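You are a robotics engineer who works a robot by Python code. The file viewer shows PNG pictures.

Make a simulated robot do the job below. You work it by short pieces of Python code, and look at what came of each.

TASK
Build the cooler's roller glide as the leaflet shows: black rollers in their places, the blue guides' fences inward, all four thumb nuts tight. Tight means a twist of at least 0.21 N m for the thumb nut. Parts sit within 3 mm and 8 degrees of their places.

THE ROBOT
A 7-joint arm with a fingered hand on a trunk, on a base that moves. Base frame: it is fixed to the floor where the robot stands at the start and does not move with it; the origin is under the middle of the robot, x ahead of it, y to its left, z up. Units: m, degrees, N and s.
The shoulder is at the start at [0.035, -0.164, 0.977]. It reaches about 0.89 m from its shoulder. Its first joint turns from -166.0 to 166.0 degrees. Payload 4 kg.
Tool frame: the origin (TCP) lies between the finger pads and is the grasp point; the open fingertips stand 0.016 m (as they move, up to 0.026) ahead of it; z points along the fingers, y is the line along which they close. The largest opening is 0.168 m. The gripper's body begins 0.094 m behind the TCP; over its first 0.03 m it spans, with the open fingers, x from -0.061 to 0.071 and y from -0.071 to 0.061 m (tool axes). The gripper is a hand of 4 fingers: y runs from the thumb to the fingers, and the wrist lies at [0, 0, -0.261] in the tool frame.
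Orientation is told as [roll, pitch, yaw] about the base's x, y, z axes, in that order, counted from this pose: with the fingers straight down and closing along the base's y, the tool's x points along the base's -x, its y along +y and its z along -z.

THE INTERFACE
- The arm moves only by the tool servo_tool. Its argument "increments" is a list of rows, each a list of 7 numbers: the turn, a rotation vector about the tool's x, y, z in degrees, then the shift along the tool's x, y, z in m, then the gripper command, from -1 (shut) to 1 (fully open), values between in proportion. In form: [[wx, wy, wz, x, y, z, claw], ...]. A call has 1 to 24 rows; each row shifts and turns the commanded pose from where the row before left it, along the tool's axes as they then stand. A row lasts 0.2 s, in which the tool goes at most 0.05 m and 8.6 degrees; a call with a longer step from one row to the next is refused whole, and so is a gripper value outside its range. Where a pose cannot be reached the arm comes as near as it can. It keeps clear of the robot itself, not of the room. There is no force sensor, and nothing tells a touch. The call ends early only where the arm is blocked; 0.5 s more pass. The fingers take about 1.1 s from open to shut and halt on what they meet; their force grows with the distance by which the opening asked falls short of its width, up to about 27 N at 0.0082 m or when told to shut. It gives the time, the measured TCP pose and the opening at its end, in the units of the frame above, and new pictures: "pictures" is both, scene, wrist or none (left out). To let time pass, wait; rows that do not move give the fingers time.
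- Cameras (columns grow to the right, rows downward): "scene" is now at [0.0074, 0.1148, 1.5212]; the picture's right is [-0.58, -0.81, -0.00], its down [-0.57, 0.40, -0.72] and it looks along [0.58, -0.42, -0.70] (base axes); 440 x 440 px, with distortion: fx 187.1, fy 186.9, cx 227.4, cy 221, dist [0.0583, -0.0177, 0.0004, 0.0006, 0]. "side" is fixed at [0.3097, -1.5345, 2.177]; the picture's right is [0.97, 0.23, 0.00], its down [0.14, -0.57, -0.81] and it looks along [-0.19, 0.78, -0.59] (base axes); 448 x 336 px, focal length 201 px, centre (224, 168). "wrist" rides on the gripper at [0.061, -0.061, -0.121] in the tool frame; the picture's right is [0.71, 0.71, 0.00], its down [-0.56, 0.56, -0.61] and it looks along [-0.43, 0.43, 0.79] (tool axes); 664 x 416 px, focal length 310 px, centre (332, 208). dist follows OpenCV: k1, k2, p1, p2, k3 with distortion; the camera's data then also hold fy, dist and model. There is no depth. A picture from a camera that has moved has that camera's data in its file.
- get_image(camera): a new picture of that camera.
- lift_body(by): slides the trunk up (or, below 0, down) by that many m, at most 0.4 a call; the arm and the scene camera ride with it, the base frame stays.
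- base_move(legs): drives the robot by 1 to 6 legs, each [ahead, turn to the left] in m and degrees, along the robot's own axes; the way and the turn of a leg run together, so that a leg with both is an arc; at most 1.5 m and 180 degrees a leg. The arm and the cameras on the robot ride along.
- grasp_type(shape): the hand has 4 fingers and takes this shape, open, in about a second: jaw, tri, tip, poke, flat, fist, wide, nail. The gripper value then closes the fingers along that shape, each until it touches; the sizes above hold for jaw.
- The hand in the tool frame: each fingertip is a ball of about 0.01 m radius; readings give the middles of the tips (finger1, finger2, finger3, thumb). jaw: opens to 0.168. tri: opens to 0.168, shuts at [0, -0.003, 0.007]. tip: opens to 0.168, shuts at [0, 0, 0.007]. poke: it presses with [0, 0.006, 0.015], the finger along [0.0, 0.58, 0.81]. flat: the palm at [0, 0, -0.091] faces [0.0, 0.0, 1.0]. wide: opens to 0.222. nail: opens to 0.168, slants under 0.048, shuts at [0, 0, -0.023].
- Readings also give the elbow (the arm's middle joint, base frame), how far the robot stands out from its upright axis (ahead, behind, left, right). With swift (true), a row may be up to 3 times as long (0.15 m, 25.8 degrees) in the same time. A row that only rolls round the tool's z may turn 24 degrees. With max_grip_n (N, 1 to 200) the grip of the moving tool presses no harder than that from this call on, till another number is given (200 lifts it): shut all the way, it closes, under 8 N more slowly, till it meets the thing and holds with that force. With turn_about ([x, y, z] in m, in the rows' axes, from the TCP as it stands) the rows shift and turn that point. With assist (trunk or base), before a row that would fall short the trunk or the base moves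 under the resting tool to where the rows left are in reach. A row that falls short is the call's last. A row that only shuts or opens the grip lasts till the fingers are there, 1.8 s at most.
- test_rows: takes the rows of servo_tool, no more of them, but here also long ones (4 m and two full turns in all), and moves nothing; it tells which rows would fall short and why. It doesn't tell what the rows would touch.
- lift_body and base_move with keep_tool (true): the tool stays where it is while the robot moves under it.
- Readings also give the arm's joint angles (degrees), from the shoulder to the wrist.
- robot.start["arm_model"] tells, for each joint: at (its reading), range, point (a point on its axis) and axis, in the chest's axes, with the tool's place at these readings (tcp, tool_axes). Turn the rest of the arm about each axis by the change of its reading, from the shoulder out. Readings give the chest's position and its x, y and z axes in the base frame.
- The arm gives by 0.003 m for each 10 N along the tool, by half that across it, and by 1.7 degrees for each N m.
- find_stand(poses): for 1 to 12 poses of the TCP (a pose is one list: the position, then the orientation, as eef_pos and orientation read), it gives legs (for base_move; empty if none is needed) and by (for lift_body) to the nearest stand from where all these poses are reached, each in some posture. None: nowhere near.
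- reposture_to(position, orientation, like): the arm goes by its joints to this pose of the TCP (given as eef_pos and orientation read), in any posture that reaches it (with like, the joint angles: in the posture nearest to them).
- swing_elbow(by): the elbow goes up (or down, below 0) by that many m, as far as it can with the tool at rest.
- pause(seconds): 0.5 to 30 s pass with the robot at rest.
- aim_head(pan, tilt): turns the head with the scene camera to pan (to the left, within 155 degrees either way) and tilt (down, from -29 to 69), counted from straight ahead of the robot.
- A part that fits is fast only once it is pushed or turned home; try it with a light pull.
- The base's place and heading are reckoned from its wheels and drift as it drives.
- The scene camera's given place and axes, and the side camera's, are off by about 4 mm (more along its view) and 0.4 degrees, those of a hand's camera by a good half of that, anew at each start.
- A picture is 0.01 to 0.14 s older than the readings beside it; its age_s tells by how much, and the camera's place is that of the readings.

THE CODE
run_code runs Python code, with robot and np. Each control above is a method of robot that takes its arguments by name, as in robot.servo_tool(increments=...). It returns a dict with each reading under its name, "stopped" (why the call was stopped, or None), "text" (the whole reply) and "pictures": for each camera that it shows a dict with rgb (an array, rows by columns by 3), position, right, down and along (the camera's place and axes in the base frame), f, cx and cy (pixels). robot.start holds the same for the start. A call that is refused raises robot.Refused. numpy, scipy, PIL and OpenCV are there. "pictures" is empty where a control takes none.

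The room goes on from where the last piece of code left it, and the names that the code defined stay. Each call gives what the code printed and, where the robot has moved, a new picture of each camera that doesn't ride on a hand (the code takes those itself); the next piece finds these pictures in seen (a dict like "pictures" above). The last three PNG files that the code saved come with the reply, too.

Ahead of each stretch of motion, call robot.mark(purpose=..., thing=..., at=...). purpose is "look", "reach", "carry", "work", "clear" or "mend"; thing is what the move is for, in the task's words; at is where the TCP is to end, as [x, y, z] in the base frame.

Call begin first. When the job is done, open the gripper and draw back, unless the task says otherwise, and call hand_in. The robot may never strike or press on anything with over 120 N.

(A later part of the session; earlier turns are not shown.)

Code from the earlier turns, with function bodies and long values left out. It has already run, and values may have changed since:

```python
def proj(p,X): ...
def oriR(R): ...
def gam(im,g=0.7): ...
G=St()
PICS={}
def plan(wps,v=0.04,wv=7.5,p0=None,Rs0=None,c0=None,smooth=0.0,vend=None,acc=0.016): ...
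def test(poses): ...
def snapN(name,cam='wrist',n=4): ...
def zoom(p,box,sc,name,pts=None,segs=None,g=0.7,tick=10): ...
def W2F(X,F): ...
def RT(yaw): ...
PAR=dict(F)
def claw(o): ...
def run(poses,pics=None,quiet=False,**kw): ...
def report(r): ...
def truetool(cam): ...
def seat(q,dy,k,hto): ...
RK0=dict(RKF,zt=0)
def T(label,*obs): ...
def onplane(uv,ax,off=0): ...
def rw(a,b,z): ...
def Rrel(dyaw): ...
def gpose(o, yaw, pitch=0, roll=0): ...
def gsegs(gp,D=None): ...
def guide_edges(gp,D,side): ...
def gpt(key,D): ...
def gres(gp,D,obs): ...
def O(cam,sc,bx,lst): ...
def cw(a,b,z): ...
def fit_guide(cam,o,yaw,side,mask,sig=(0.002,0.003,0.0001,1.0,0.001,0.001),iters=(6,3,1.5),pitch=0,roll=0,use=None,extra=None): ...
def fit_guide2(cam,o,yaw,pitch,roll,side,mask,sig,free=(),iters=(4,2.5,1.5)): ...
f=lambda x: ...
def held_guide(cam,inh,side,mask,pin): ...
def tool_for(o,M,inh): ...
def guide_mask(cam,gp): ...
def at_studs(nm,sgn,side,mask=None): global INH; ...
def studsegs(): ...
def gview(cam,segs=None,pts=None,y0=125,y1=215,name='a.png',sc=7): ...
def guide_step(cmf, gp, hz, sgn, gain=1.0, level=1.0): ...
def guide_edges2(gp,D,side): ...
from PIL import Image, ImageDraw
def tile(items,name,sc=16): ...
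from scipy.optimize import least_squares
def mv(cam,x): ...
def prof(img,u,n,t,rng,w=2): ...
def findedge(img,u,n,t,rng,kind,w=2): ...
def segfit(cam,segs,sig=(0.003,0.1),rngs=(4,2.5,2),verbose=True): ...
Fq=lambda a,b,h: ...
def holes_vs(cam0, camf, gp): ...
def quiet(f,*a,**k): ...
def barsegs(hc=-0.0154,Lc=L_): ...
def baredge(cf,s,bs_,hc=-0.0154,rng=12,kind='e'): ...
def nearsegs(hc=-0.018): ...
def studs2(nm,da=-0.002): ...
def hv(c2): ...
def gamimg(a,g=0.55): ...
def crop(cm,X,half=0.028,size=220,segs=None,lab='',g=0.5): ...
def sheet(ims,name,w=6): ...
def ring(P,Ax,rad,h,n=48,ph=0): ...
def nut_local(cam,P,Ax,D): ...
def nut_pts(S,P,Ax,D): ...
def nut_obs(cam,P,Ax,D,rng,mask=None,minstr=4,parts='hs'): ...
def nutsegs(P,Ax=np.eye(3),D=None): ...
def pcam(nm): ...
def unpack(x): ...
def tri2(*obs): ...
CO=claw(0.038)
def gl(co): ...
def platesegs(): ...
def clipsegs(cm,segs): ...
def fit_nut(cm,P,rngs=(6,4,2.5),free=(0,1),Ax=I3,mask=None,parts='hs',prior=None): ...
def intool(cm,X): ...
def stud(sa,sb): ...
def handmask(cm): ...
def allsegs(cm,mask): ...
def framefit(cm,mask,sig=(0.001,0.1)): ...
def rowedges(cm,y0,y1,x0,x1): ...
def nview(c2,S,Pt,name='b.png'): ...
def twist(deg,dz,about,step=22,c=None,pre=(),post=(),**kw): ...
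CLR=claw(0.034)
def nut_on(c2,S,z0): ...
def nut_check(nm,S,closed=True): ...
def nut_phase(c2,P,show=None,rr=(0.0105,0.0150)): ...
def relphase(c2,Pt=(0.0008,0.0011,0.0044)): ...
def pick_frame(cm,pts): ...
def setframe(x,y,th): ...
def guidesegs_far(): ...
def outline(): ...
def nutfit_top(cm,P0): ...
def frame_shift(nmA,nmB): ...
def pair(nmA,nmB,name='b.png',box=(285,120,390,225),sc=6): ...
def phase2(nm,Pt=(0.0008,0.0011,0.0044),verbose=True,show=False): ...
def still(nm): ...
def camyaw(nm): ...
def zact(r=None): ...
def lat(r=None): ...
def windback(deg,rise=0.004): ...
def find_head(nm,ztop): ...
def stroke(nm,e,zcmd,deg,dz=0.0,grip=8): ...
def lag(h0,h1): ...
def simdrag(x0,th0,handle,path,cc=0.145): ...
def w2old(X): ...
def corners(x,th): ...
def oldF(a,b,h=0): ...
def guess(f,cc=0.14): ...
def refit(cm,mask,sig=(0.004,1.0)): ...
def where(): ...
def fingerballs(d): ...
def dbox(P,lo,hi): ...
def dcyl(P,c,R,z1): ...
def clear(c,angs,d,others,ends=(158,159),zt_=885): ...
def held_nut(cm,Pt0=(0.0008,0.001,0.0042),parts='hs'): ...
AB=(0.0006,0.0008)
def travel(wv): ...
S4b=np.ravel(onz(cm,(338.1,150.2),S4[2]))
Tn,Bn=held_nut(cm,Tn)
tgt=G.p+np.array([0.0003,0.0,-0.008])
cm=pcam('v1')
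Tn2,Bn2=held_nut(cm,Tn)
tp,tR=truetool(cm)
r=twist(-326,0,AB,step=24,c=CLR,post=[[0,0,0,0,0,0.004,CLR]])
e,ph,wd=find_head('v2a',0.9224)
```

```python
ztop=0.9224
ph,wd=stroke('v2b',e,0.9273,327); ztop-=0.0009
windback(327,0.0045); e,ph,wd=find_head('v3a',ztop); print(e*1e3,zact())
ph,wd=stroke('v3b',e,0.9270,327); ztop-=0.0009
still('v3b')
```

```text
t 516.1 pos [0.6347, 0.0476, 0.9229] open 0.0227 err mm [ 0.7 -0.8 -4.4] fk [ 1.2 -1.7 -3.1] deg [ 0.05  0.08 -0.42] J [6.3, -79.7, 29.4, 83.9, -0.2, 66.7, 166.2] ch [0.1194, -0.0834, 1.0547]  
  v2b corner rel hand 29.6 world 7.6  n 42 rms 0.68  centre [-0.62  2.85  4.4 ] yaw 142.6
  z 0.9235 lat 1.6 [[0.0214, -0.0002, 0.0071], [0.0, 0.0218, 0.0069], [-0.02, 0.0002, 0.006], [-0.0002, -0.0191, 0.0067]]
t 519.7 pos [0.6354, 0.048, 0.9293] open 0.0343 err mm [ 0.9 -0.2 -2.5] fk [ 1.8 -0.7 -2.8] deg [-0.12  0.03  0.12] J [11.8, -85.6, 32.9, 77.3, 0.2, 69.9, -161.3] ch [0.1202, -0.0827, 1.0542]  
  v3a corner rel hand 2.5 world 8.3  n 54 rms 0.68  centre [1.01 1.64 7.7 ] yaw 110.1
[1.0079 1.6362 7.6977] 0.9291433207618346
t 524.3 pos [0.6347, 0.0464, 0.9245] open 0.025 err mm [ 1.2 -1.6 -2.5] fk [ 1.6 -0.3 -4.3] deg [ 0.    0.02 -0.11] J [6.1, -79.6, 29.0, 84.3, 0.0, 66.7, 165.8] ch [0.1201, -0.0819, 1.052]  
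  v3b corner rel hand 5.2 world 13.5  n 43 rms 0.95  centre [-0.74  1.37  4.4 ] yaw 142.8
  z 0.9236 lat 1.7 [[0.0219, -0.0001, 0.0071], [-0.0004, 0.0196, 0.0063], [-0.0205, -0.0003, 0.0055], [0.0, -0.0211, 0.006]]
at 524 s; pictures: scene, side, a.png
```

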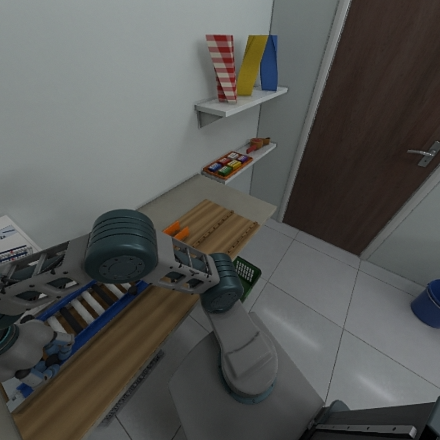

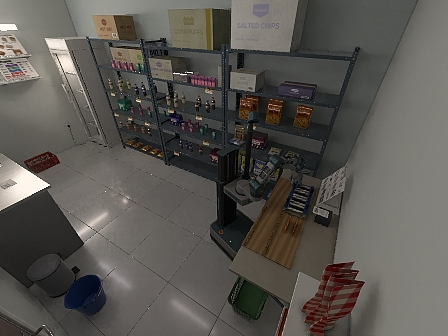

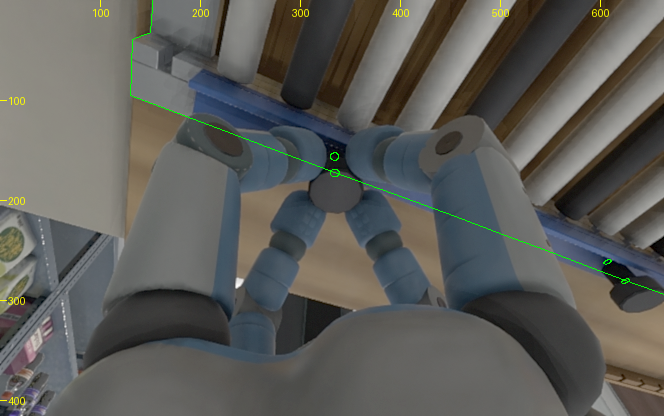

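```python
windback(327,0.0045); e,ph,wd=find_head('v4a',ztop); print(e*1e3,zact())
ph,wd=stroke('v4b',e,0.9271,327); ztop-=0.0009
windback(327,0.0045); e,ph,wd=find_head('v5a',ztop); print(e*1e3,zact())
ph,wd=stroke('v5b',e,0.9270,327); ztop-=0.0009
still('v5b'); pair('v5a','v5b')
```

```text
t 528.0 pos [0.6339, 0.0461, 0.9287] open 0.0336 err mm [-0.2 -1.7 -2.8] fk [ 1.   0.2 -1. ] deg [-0.02  0.13  0.2 ] J [10.1, -83.6, 31.4, 78.9, -0.2, 69.8, -161.3] ch [0.1189, -0.0813, 1.052]  
  v4a corner rel hand 6.9 world 12.7  n 54 rms 0.49  centre [0.8  1.17 9.06] yaw 110.2
[0.8003 1.1721 9.0589] 0.9296249627051523
t 532.9 pos [0.6349, 0.0474, 0.9238] open 0.0223 err mm [ 1.4 -0.6 -3.3] fk [ 0.9 -1.5 -2.6] deg [-0.08 -0.01 -0.38] J [6.3, -79.9, 28.9, 83.7, 0.2, 67.4, 166.0] ch [0.1195, -0.0833, 1.0503]  
  v4b corner rel hand 7.1 world 15.4  n 44 rms 0.83  centre [0.72 1.55 4.4 ] yaw 142.6
  z 0.9241 lat 1.6 [[0.0208, 0.0003, 0.0065], [0.0001, 0.0205, 0.0064], [-0.0205, 0.0003, 0.0052], [0.0003, -0.02, 0.0065]]
t 536.5 pos [0.6344, 0.048, 0.9286] open 0.0329 err mm [ 0.3  0.2 -3. ] fk [ 0.7 -1.4 -3.7] deg [-0.3   0.04  0.24] J [10.4, -84.3, 31.8, 78.8, 0.6, 69.6, -161.7] ch [0.1192, -0.0832, 1.052]  
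  v5a corner rel hand 12.5 world 18.6  n 54 rms 0.37  centre [0.92 0.91 8.52] yaw 110.2
[0.9244 0.9088 8.5172] 0.9282550884737837
t 541.4 pos [0.6352, 0.047, 0.925] open 0.0241 err mm [ 1.7 -1.  -2. ] fk [ 0.2 -1.7 -2.3] deg [-0.    0.01  0.11] J [7.7, -81.3, 29.8, 82.6, 0.0, 67.6, 165.7] ch [0.119, -0.0833, 1.0517]  
  v5b corner rel hand 10.4 world 19.0  n 48 rms 0.73  centre [1.73 0.12 4.4 ] yaw 143.1
  z 0.9248 lat 1.7 [[0.0211, -0.0003, 0.0069], [-0.0002, 0.0197, 0.0078], [-0.0201, -0.0004, 0.0059], [0.0006, -0.02, 0.0052]]
at 541 s; pictures: scene, side, a.png, b.png
```

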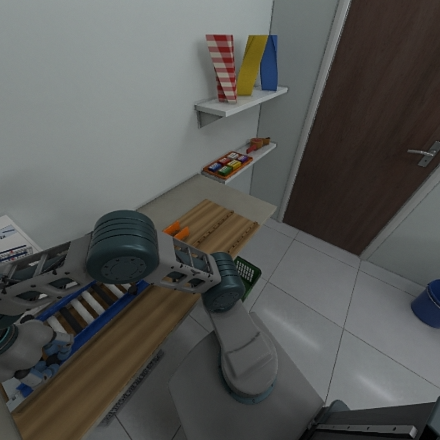

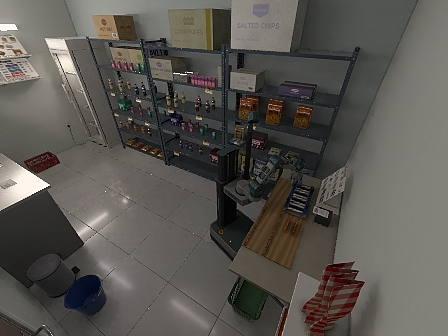

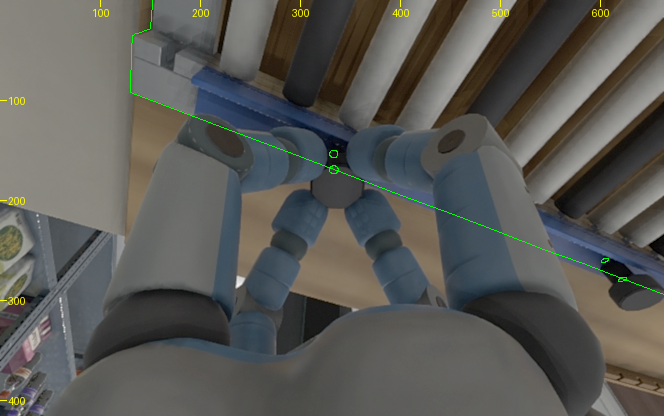

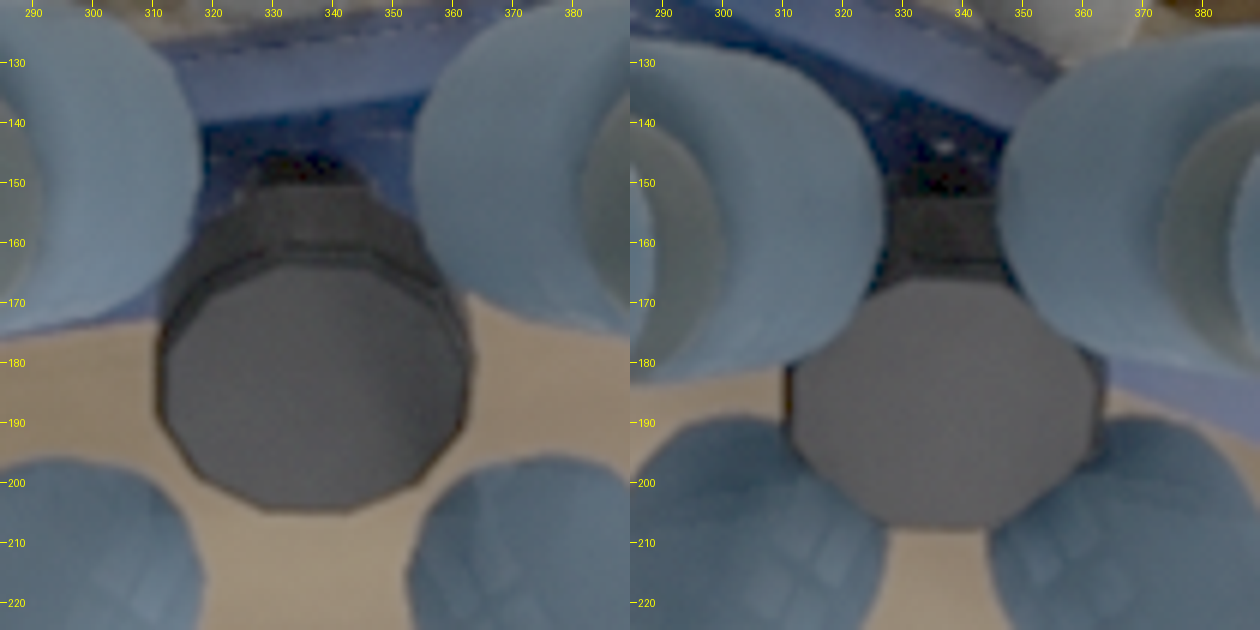

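```python
windback(327,0.0045); e,ph0,wd0=find_head('v6a',ztop); print(e*1e3,zact())
ph,wd=stroke('v6b',e,0.9266,288); 
print(G.p,oriR(G.R),'lag',lag(ph0,ph))
still('v6b'); pair('v6a','v6b')
```

```text
t 545.1 pos [0.635, 0.0477, 0.9291] open 0.0321 err mm [ 0.9 -0.1 -2.4] fk [ 0.7 -0.7 -3.7] deg [-0.05  0.12  0.4 ] J [10.5, -84.2, 31.8, 78.7, -0.1, 69.6, -161.4] ch [0.1193, -0.0831, 1.0515]  
  v6a corner rel hand 14.9 world 20.8  n 54 rms 0.44  centre [0.81 1.69 9.45] yaw 110.3
[0.8062 1.6939 9.4517] 0.9284603958742683
t 549.5 pos [0.6332, 0.0478, 0.9261] open 0.022 err mm [ 0.9  0.3 -0.5] fk [ 1.1  0.8 -1.6] deg [-0.02 -0.37  0.05] J [9.2, -83.1, 30.4, 81.8, 0.6, 67.5, 126.5] ch [0.1191, -0.0808, 1.0528]  
  v6b corner rel hand 0.4 world 18.5  n 54 rms 0.90  centre [2.39 0.53 4.41] yaw -177.9
  z 0.9255 lat 1.2 [[0.0211, 0.0004, 0.007], [0.0012, 0.0211, 0.0068], [-0.0183, -0.0001, 0.0059], [0.0005, -0.0192, 0.0062]]
[0.6323 0.0475 0.9266] [   0.    0. -178.] lag -14.485136762631477
at 549 s; pictures: scene, side, a.png, b.png
```

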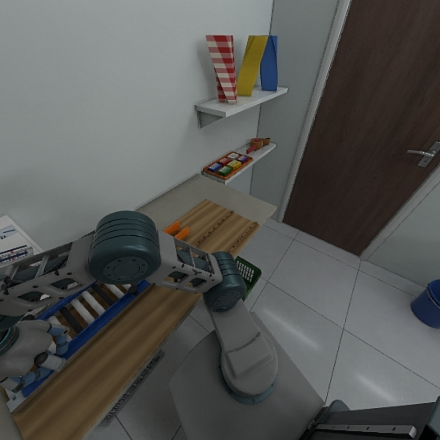

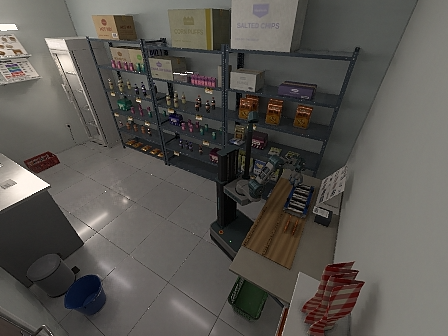

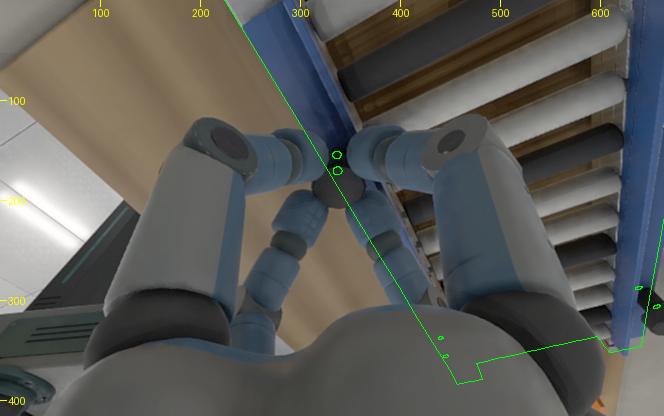

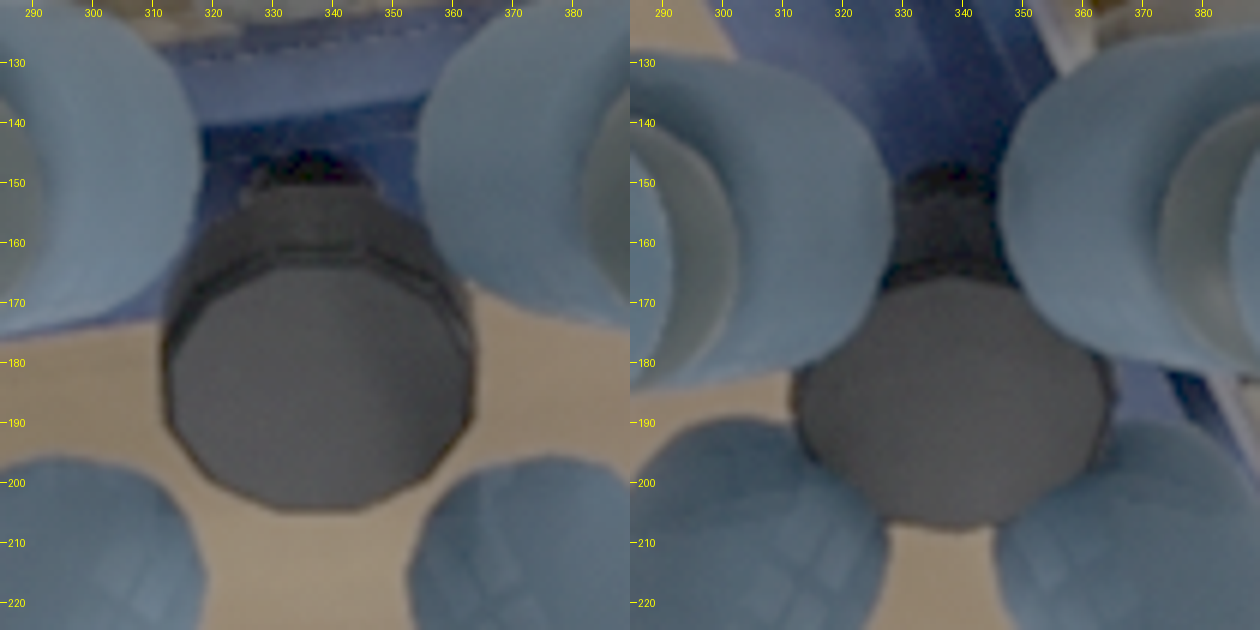

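```python
r=robot.servo_tool(increments=[[0,0,0,0,0,0,CLR],[0,0,0,0,0,0.0030,CLR],[0,0,0,0,0,0,-1]],max_grip_n=26)
G.p=G.p+G.R@np.array([0,0,0.003]); G.c=-1; report(r); snapN('v7a',n=3); pa=phase2('v7a',(0.0008,0.0011,0.0046)); print('z',zact(),camyaw('v7a'),r['fingertips'])
r=twist(20,0,AB,step=3.5,c=-1,max_grip_n=26)
snapN('v7b',n=3); pb=phase2('v7b',(0.0008,0.0011,0.0046)); print('z',zact(),'lat',lat(),'cmd',oriR(G.R)[2],camyaw('v7b'),r['fingertips'])
still('v7b'); pair('v7a','v7b')
```

```text
t 551.4 pos [0.6336, 0.0469, 0.9204] open 0.0251 err mm [ 1.3 -0.6 -3.2] fk [ 1.3 -0.1 -3.2] deg [-0.19 -0.26 -0.22] J [9.2, -83.1, 30.8, 82.1, 0.8, 67.0, 126.6] ch [0.1192, -0.0811, 1.0528]  
  v7a corner rel hand 27.8 world 15.6  n 48 rms 1.18  centre [0.16 2.33 4.6 ] yaw -178.2
z 0.920388926187073 (np.float64(-178.13756353538346), -178.1, np.float64(-178.22361568601752)) [[0.0209, -0.0008, 0.0063], [-0.0006, 0.0199, 0.0059], [-0.0183, -0.0001, 0.0059], [-0.0005, -0.0201, 0.0063]]
t 553.2 pos [0.6339, 0.0472, 0.9201] open 0.025 err mm [ 1.3 -0.5 -3.5] fk [ 1.1  0.7 -2.9] deg [-0.22 -0.29  1.28] J [8.3, -82.3, 30.4, 82.7, 0.9, 66.8, 145.1] ch [0.1191, -0.0812, 1.0528]  
  v7b corner rel hand 13.1 world 12.3  n 44 rms 0.83  centre [-0.22  2.22  4.6 ] yaw 163.3
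z 0.9203864063909146 lat 0.001186440399928407 cmd 162.0 (np.float64(163.23662068685752), 163.3, np.float64(163.28217046597663)) [[0.0199, -0.0006, 0.0048], [-0.0006, 0.0199, 0.0059], [-0.0195, 0.0004, 0.0046], [-0.0003, -0.0201, 0.0042]]
at 553 s; pictures: scene, side, a.png, b.png
```

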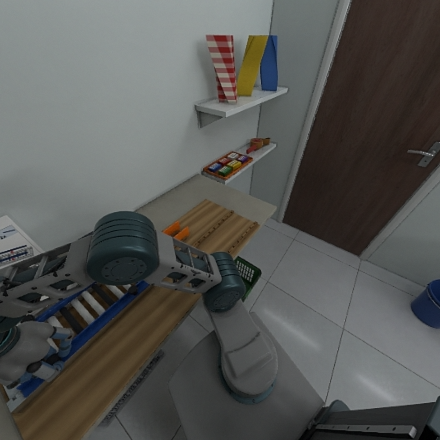

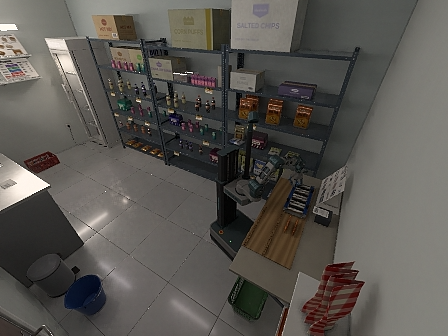

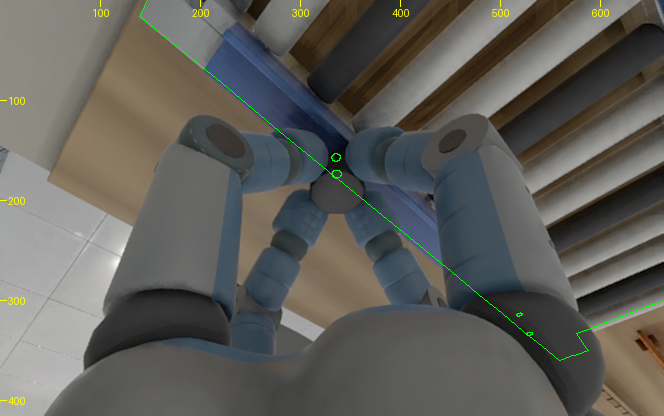

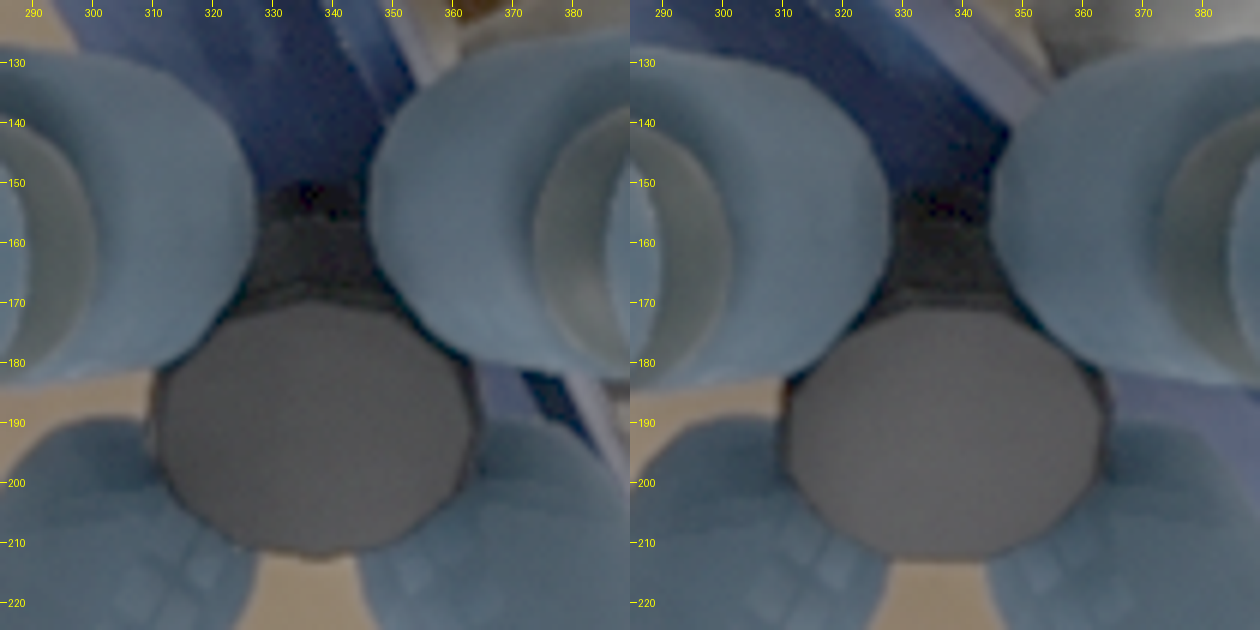

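```python
ims=[gam(PICS[n]['rgb'],0.7) for n in ['nB0','nB1','nC0','nD','w1','w2']]
print([i.shape for i in ims])
sheet(ims,'a.png',w=2)
ims=[gam(PICS[n]['rgb'],0.7) for n in ['w3','w4','w5','w6','w7','w8']]
sheet(ims,'b.png',w=2)
```

```text
[(416, 664, 3), (416, 664, 3), (416, 664, 3), (416, 664, 3), (416, 664, 3), (416, 664, 3)]
at 553 s; pictures: a.png, b.png
```

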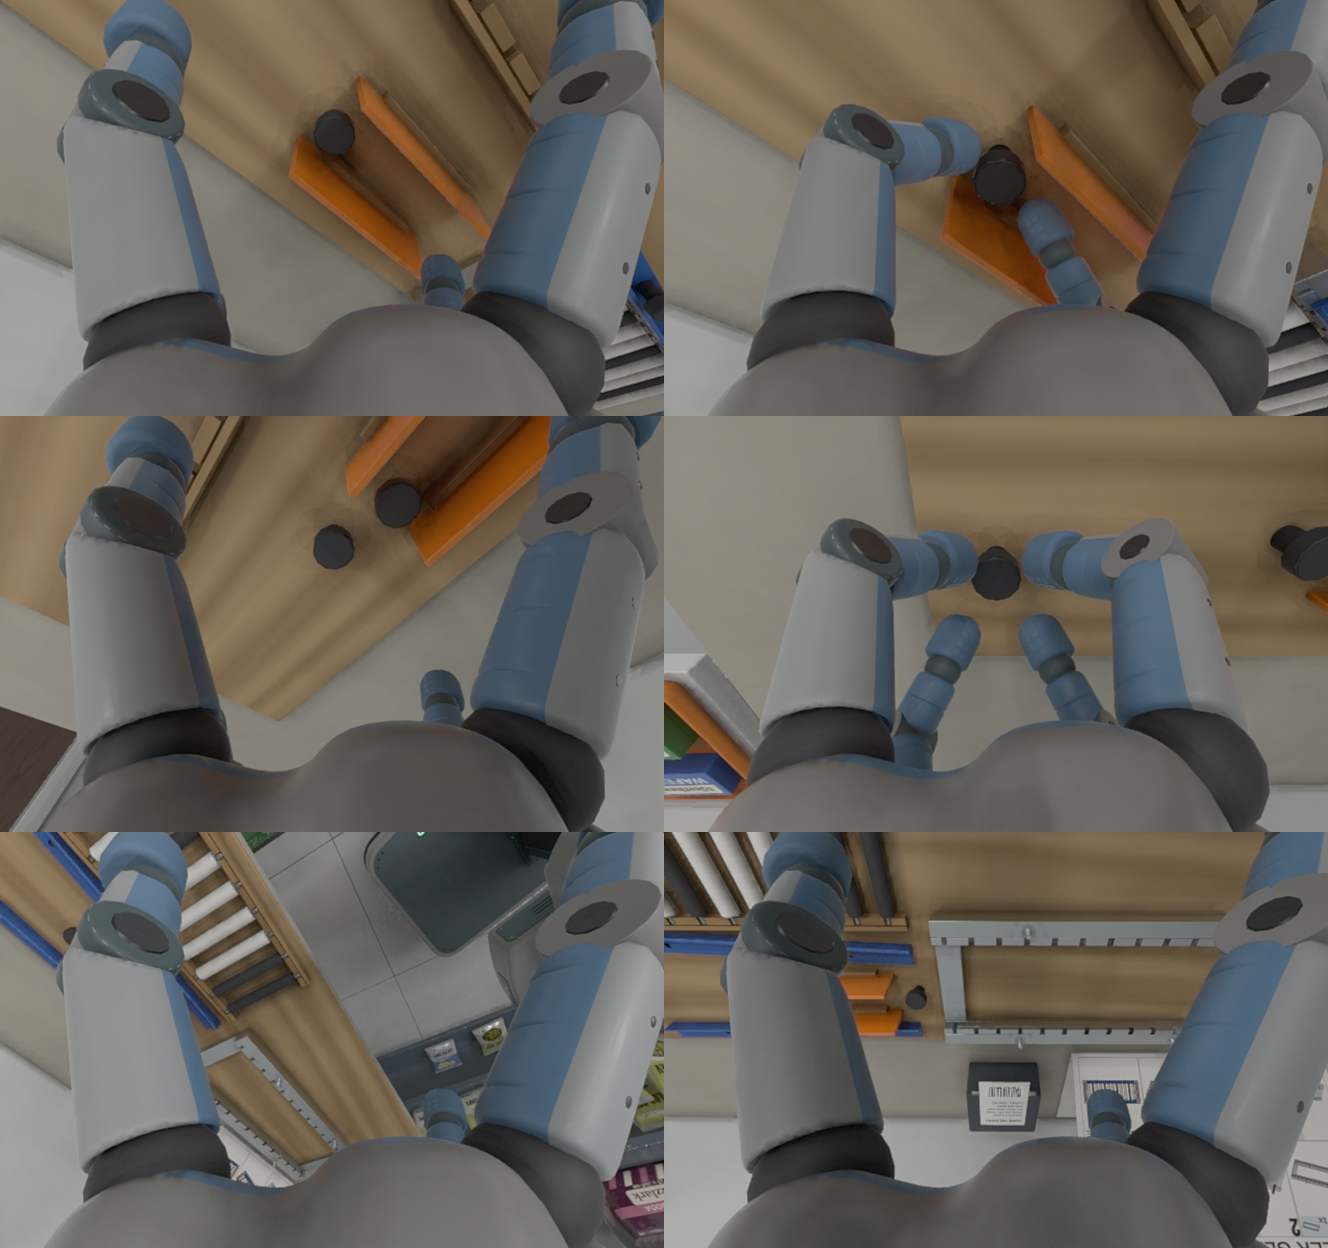

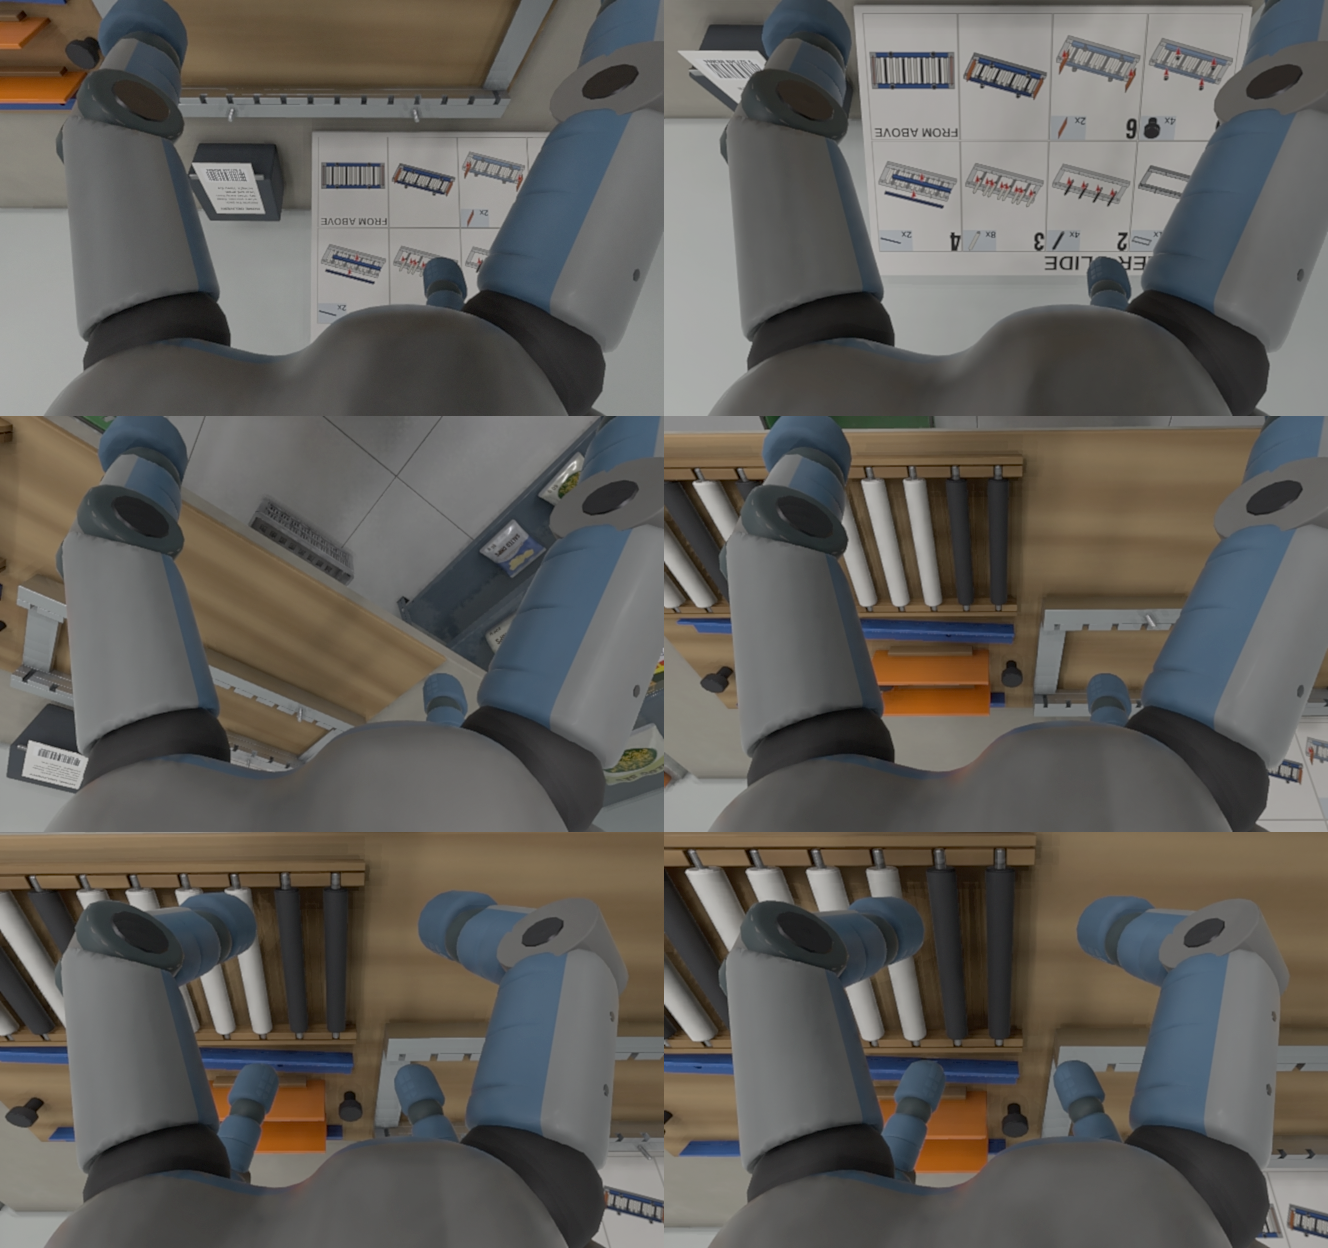

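```python
im=zoom(PICS['w4'],(190,5,490,145),4,None,g=0.8,tick=0).rotate(180); im.save('a.png')
A_=zoom(pcam('w6'),(195,220,365,310),6,None,g=0.7,tick=10,segs=None); B_=zoom(pcam('nB0'),(275,60,500,290),4,None,g=0.6,tick=20)
A_.save('b.png'); B_.save('c.png')
```

```text
at 553 s; pictures: a.png, b.png, c.png
```

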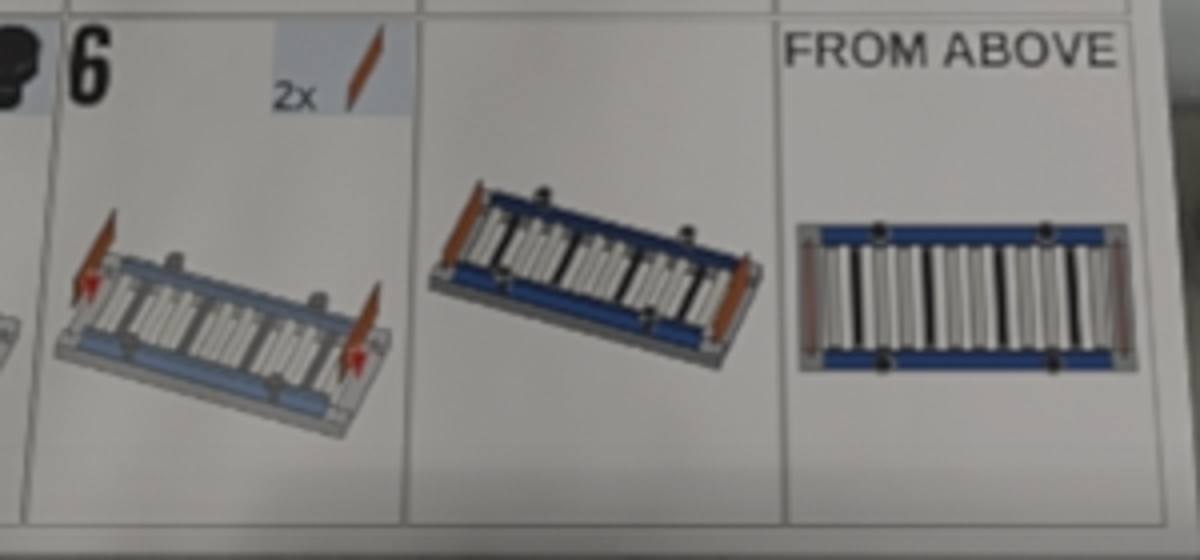

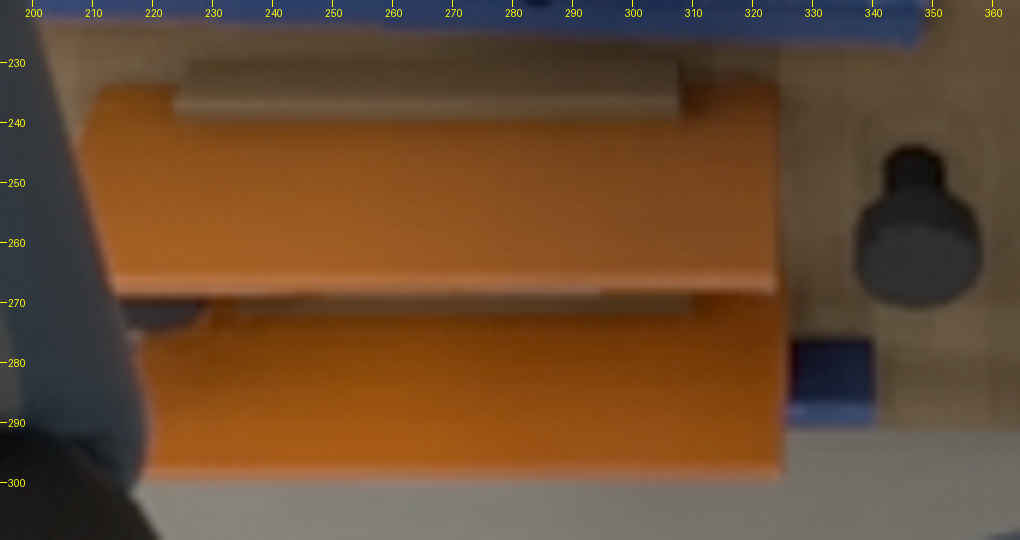

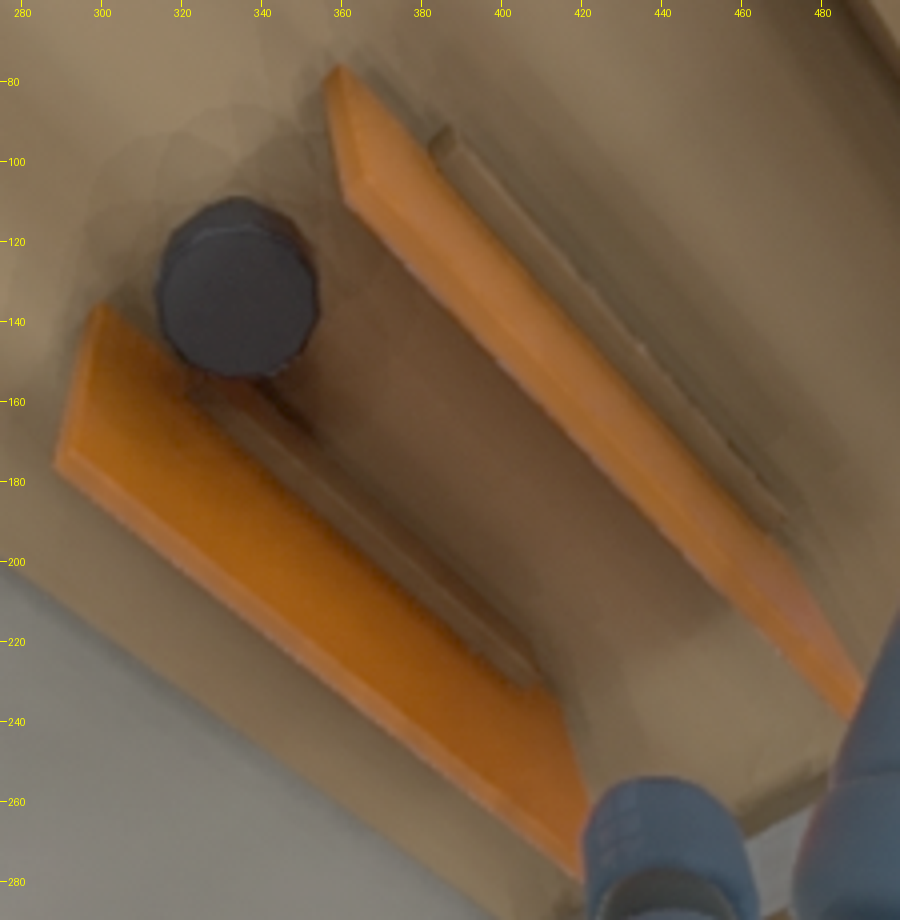

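```python
robot.mark(purpose='clear',thing='thumb nut',at=[float(G.p[0]),float(G.p[1]),0.97])
C46=claw(0.046)
run([(G.p,G.R,C46)])
snapN('v8',n=3); pc=phase2('v8',(0.0008,0.0011,0.0030)); print('z',zact(),'cmd',oriR(G.R)[2],camyaw('v8'),G.last['fingertips'])
pair('v7b','v8')
# plan for the first stop
RP=RT(PAR['rth']-135); O1=np.ravel(rw(88.5,146.5,0.912)); print(O1, oriR(RP))
```

```text
t 554.3 pos [0.634, 0.0472, 0.9199] open 0.0486 err mm [ 1.4 -0.5 -3.7] fk [ 1.2  0.6 -3. ] deg [-0.16 -0.24  0.06] J [8.3, -82.2, 30.4, 82.7, 0.7, 66.8, 146.4] ch [0.1191, -0.0811, 1.0528]  
  v8 corner rel hand 12.2 world 10.1  n 54 rms 0.50  centre [0.3  1.65 3.  ] yaw 162.0
z 0.920264713406873 cmd 162.0 (np.float64(161.98687362633805), 162.0, np.float64(162.0611901904757)) [[0.0322, -0.0005, 0.007], [-0.0003, 0.0327, 0.0059], [-0.0321, -0.0003, 0.0068], [-0.0002, -0.0338, 0.0059]]
[ 0.5709 -0.4232  0.912 ] [   0.        0.     -151.3555]
at 554 s; pictures: scene, side, b.png
```

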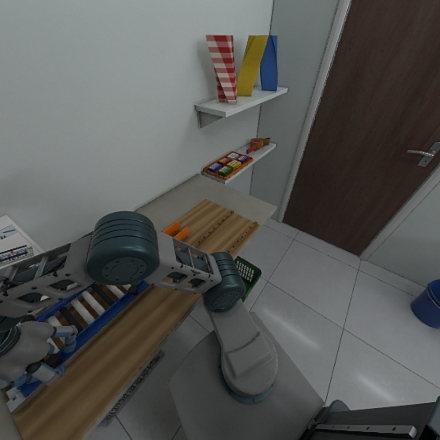

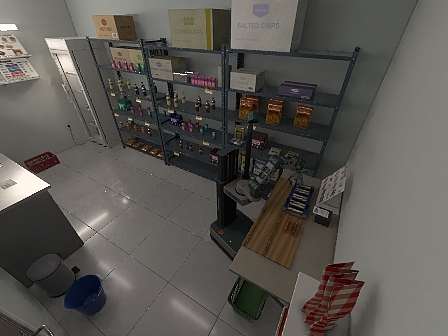

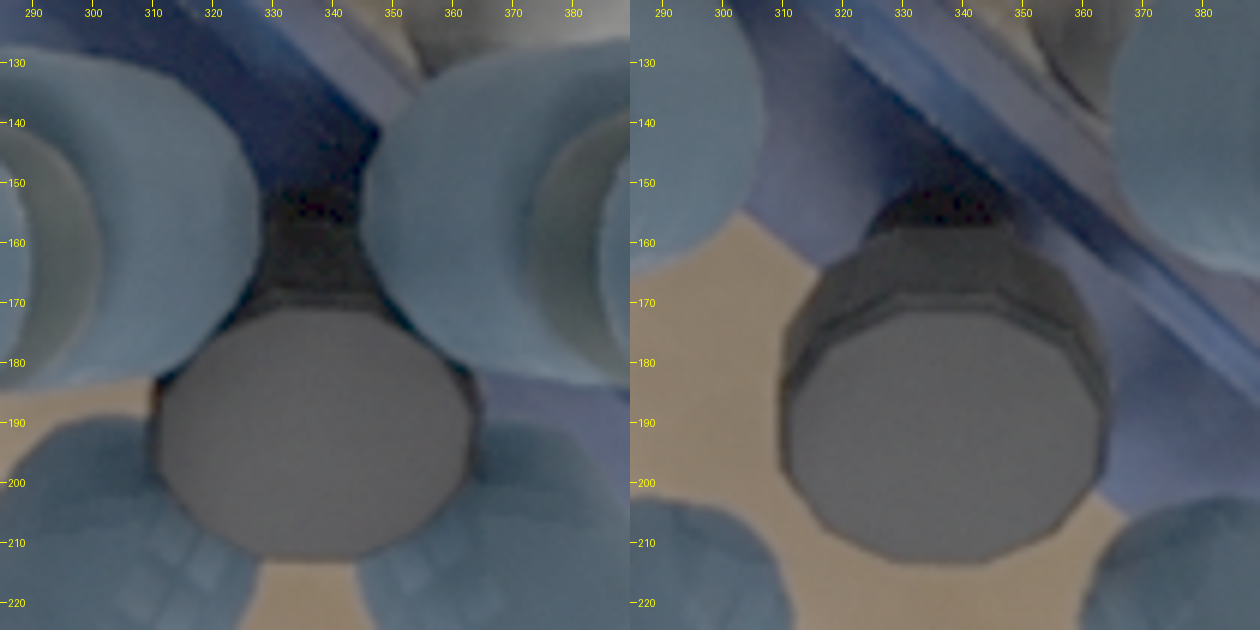

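```python
pH=np.ravel(rw(88.5-6,146.5,0.950))-RP@np.array([0.0008,0.0008,0])
y0=162.0; y1=360+PAR['rth']-135
wps=[(G.p+[0,0,0.035],G.R,C46),(np.array([0.627,-0.03,0.975]),RT(y0+8),C46),(pH+[0.008,0.05,0.022],RT(y1-3),C46),(pH,RP,C46)]
ps=plan(wps,v=0.045,wv=8,smooth=0.6)
for p_,R_,c_ in ps: print(np.round(p_,3),round(oriR(R_)[2],1))
t_=test(ps); assert 'every row' in t_['text']
robot.mark(purpose='reach',thing='orange end stop',at=[float(O1[0]),float(O1[1]),0.907])
run(ps)
snapN('o1'); cm=pcam('o1')
zoom(cm,(0,0,664,416),2,'a.png',segs=clipsegs(cm,outline()+[np.array([np.ravel(rw(a0,b,0.858)),np.ravel(rw(a0,b,0.912)),np.ravel(rw(a1,b,0.912)),np.ravel(rw(a1,b,0.858))]) for a0,a1,b in((16,161,146.5),(16,161,206.5))]),g=0.6,tick=50)
```

```text
[0.633 0.047 0.938] 162.0
[0.632 0.036 0.958] 163.2
[ 0.629 -0.001  0.969] 167.0
[ 0.625 -0.043  0.974] 171.4
[ 0.619 -0.085  0.975] 175.8
[ 0.613 -0.127  0.974] -179.7
[ 0.607 -0.169  0.974] -175.3
[ 0.601 -0.211  0.973] -170.8
[ 0.596 -0.253  0.973] -166.4
[ 0.59  -0.295  0.973] -161.9
[ 0.584 -0.338  0.972] -157.5
[ 0.578 -0.377  0.967] -153.9
[ 0.574 -0.404  0.956] -152.2
[ 0.572 -0.417  0.95 ] -151.4
every row is in reach
fingertips at the last pose, as now bent (base frame): [[0.601, -0.402, 0.94], [0.588, -0.447, 0.941], [0.544, -0.433, 0.941], [0.557, -0.389, 0.941]]
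t 557.6 pos [0.5717, -0.4158, 0.9474] open 0.0488 err mm [ 0.2  1.3 -2.6] fk [-0.4  1.2 -2.8] deg [0.09 0.07 0.14] J [48.5, -63.7, 21.3, 91.2, -0.2, 67.6, 41.8] ch [0.119, -0.0811, 1.053]
at 558 s; pictures: scene, side, a.png
```

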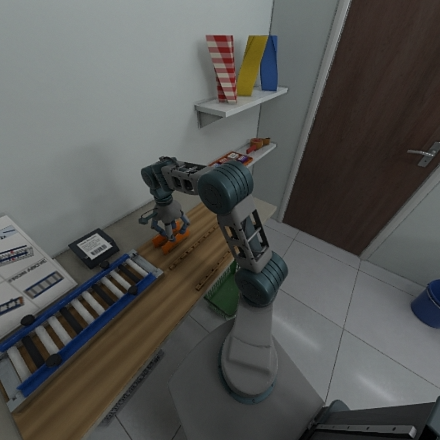

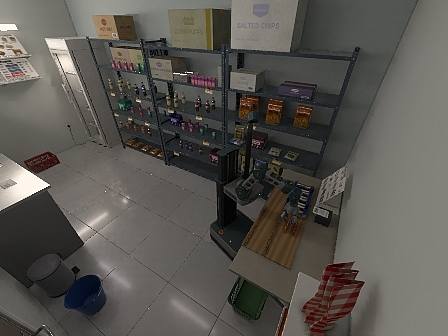

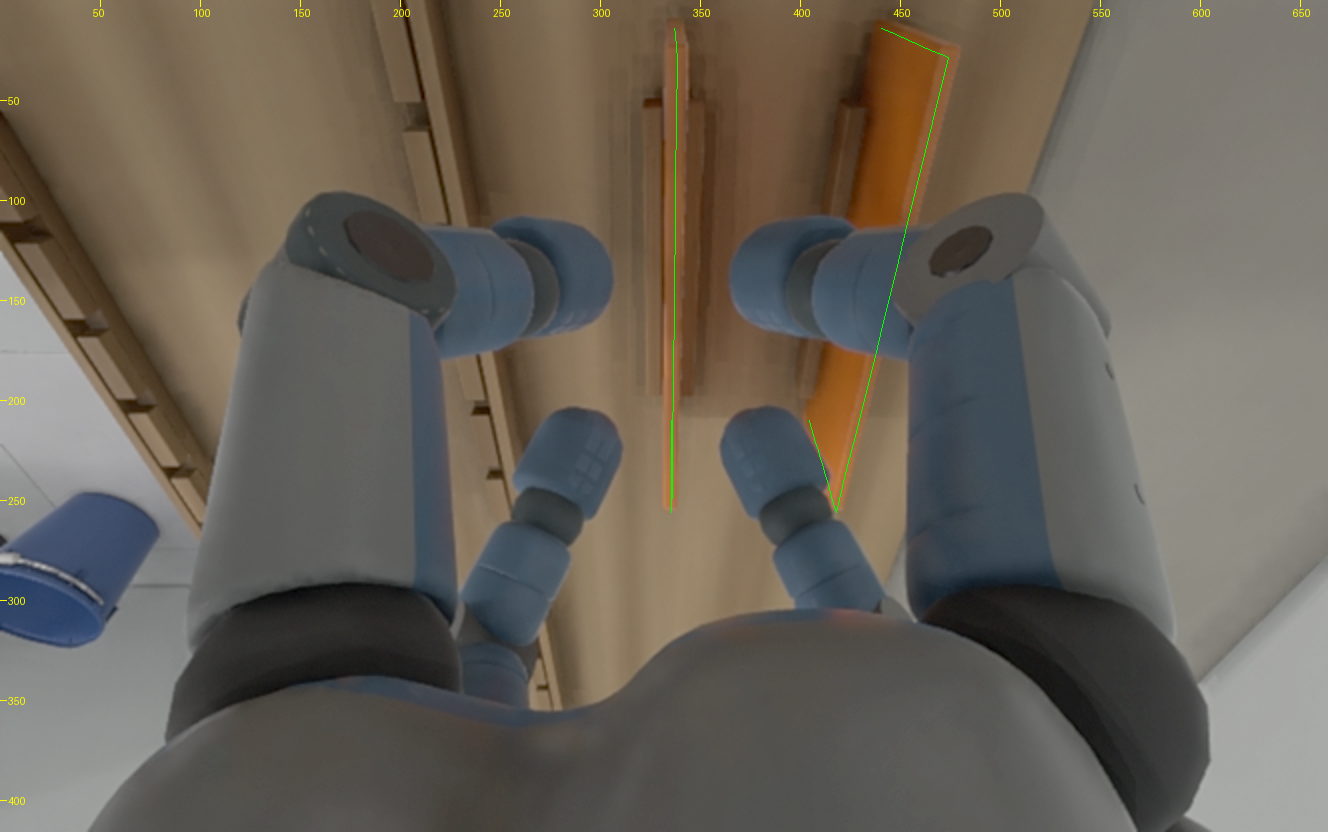

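```python
a1_=np.array(zoom(cm,(315,2,360,62),10,None,g=0.6,tick=5)); a2_=np.array(zoom(cm,(313,215,358,275),10,None,g=0.6,tick=5)); a3_=np.array(zoom(cm,(430,2,490,62),10,None,g=0.6,tick=5))
Image.fromarray(np.concatenate([a1_,a2_,a3_],1)).save('a.png')
a1_=np.array(zoom(cm,(390,200,440,270),10,None,g=0.6,tick=5));Image.fromarray(a1_).save('b.png')
```

```text
at 558 s; pictures: a.png, b.png
```

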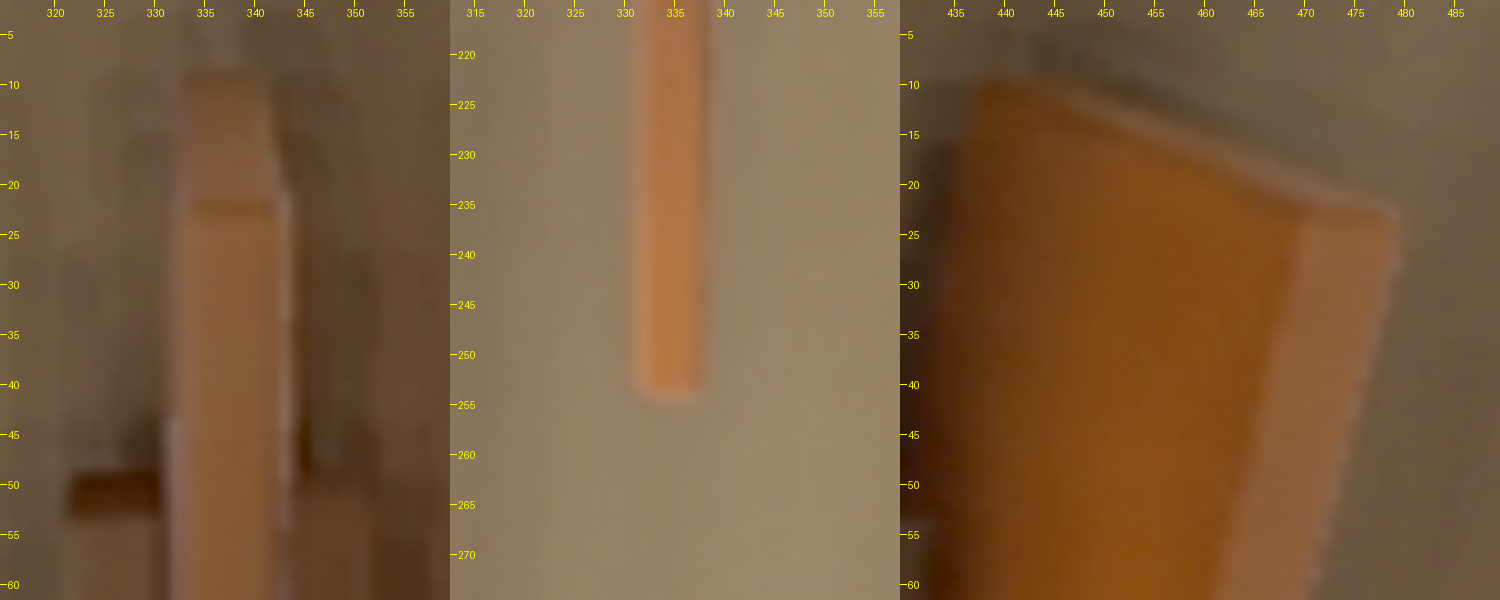

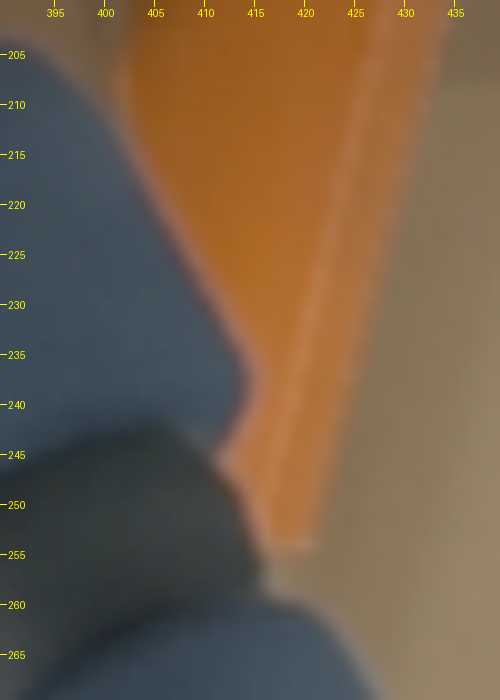

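```python
cB=pcam('nB0')
def ppt(x,i,e,top,side=0):
    Lp,zt_,zb_,tk=x[:4]; a0,b0,sl=x[4+3*i:7+3*i]
    return np.ravel(rw(a0+e*Lp,b0+sl*(e-0.5)+side*tk/2,zt_ if top else zb_))
obs=[(cm,0,0,1,-1,(332.2,21.5)),(cm,0,0,1,1,(343.8,21.5)),(cm,0,0,0,-1,(332.6,8.8)),(cm,0,0,0,1,(341.3,8.8)),(cm,0,1,1,-1,(330.8,254.8)),(cm,0,1,1,1,(338,254.8)),
     (cm,1,0,1,-1,(470,22.5)),(cm,1,0,1,1,(480,22.3)),(cm,1,0,0,-1,(437,9.3)),(cm,1,1,1,1,(421,254.8)),(cm,1,1,0,-1,(401.3,208)),
     (cB,0,1,1,1,(360.8,110.3)),(cB,0,1,0,-1,(360,75.5)),(cB,1,1,1,1,(288,176)),(cB,1,1,0,-1,(300.5,135))]
def rs(x):
    return np.r_[np.concatenate([np.ravel(proj(o[0] if o[0] is cm else mv(cB,np.r_[x[10:13],0,0,0]),ppt(x,*o[1:5])[None]))-o[5] for o in obs])/0.6,x[10:13]/0.0012,(x[2]-0.858)/0.001]
s_=least_squares(rs,[145,0.912,0.858,5,14,146.5,0,14,206.5,0,0,0,0],x_scale=[1,1e-3,1e-3,1,1,1,1,1,1,1,1e-3,1e-3,1e-3]); XP=s_.x
print(np.round(XP,4)); print(np.round(s_.fun*0.6,1)); print(np.round(np.sqrt(np.diag(np.linalg.inv(s_.jac.T@s_.jac))),4))
tp,tR=truetool(cm); print('tool',np.round(np.ravel(W2F(tp,RK0))*1e3,1))
for e_ in (0,0.5,1): print(np.round(intool(cm,ppt(XP,0,e_,1))*1e3,2))
```

```text
[145.964    0.9121   0.8578   4.7458  13.3597 145.9655  -0.6799  13.6399 206.044   -0.3332   0.0002   0.0002   0.001 ]
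[ 0.5  0.2 -0.3  0.2  0.1 -0.3 -0.3 -0.3  0.5 -0.4 -0.2 -0.4 -0.4  0.   0.5  0.2 -0.2 -0.2 -0.2  0.1 -0.1  0.8 -0.4 -0.4  0.1 -0.1  0.2  1.   0.1
 -0.3  0.1  0.1  0.5 -0.1]
[0.6222 0.0007 0.0008 0.1883 0.1416 0.1551 0.3087 0.1502 0.2869 0.3436 0.0005 0.0008 0.0009]
tool [ 81.3 144.8 947.1]
[ 49.22 -46.82  35.07]
[-2.76  4.41 35.03]
[-54.74  55.63  34.99]
at 558 s; pictures: none, as the robot has not moved
```

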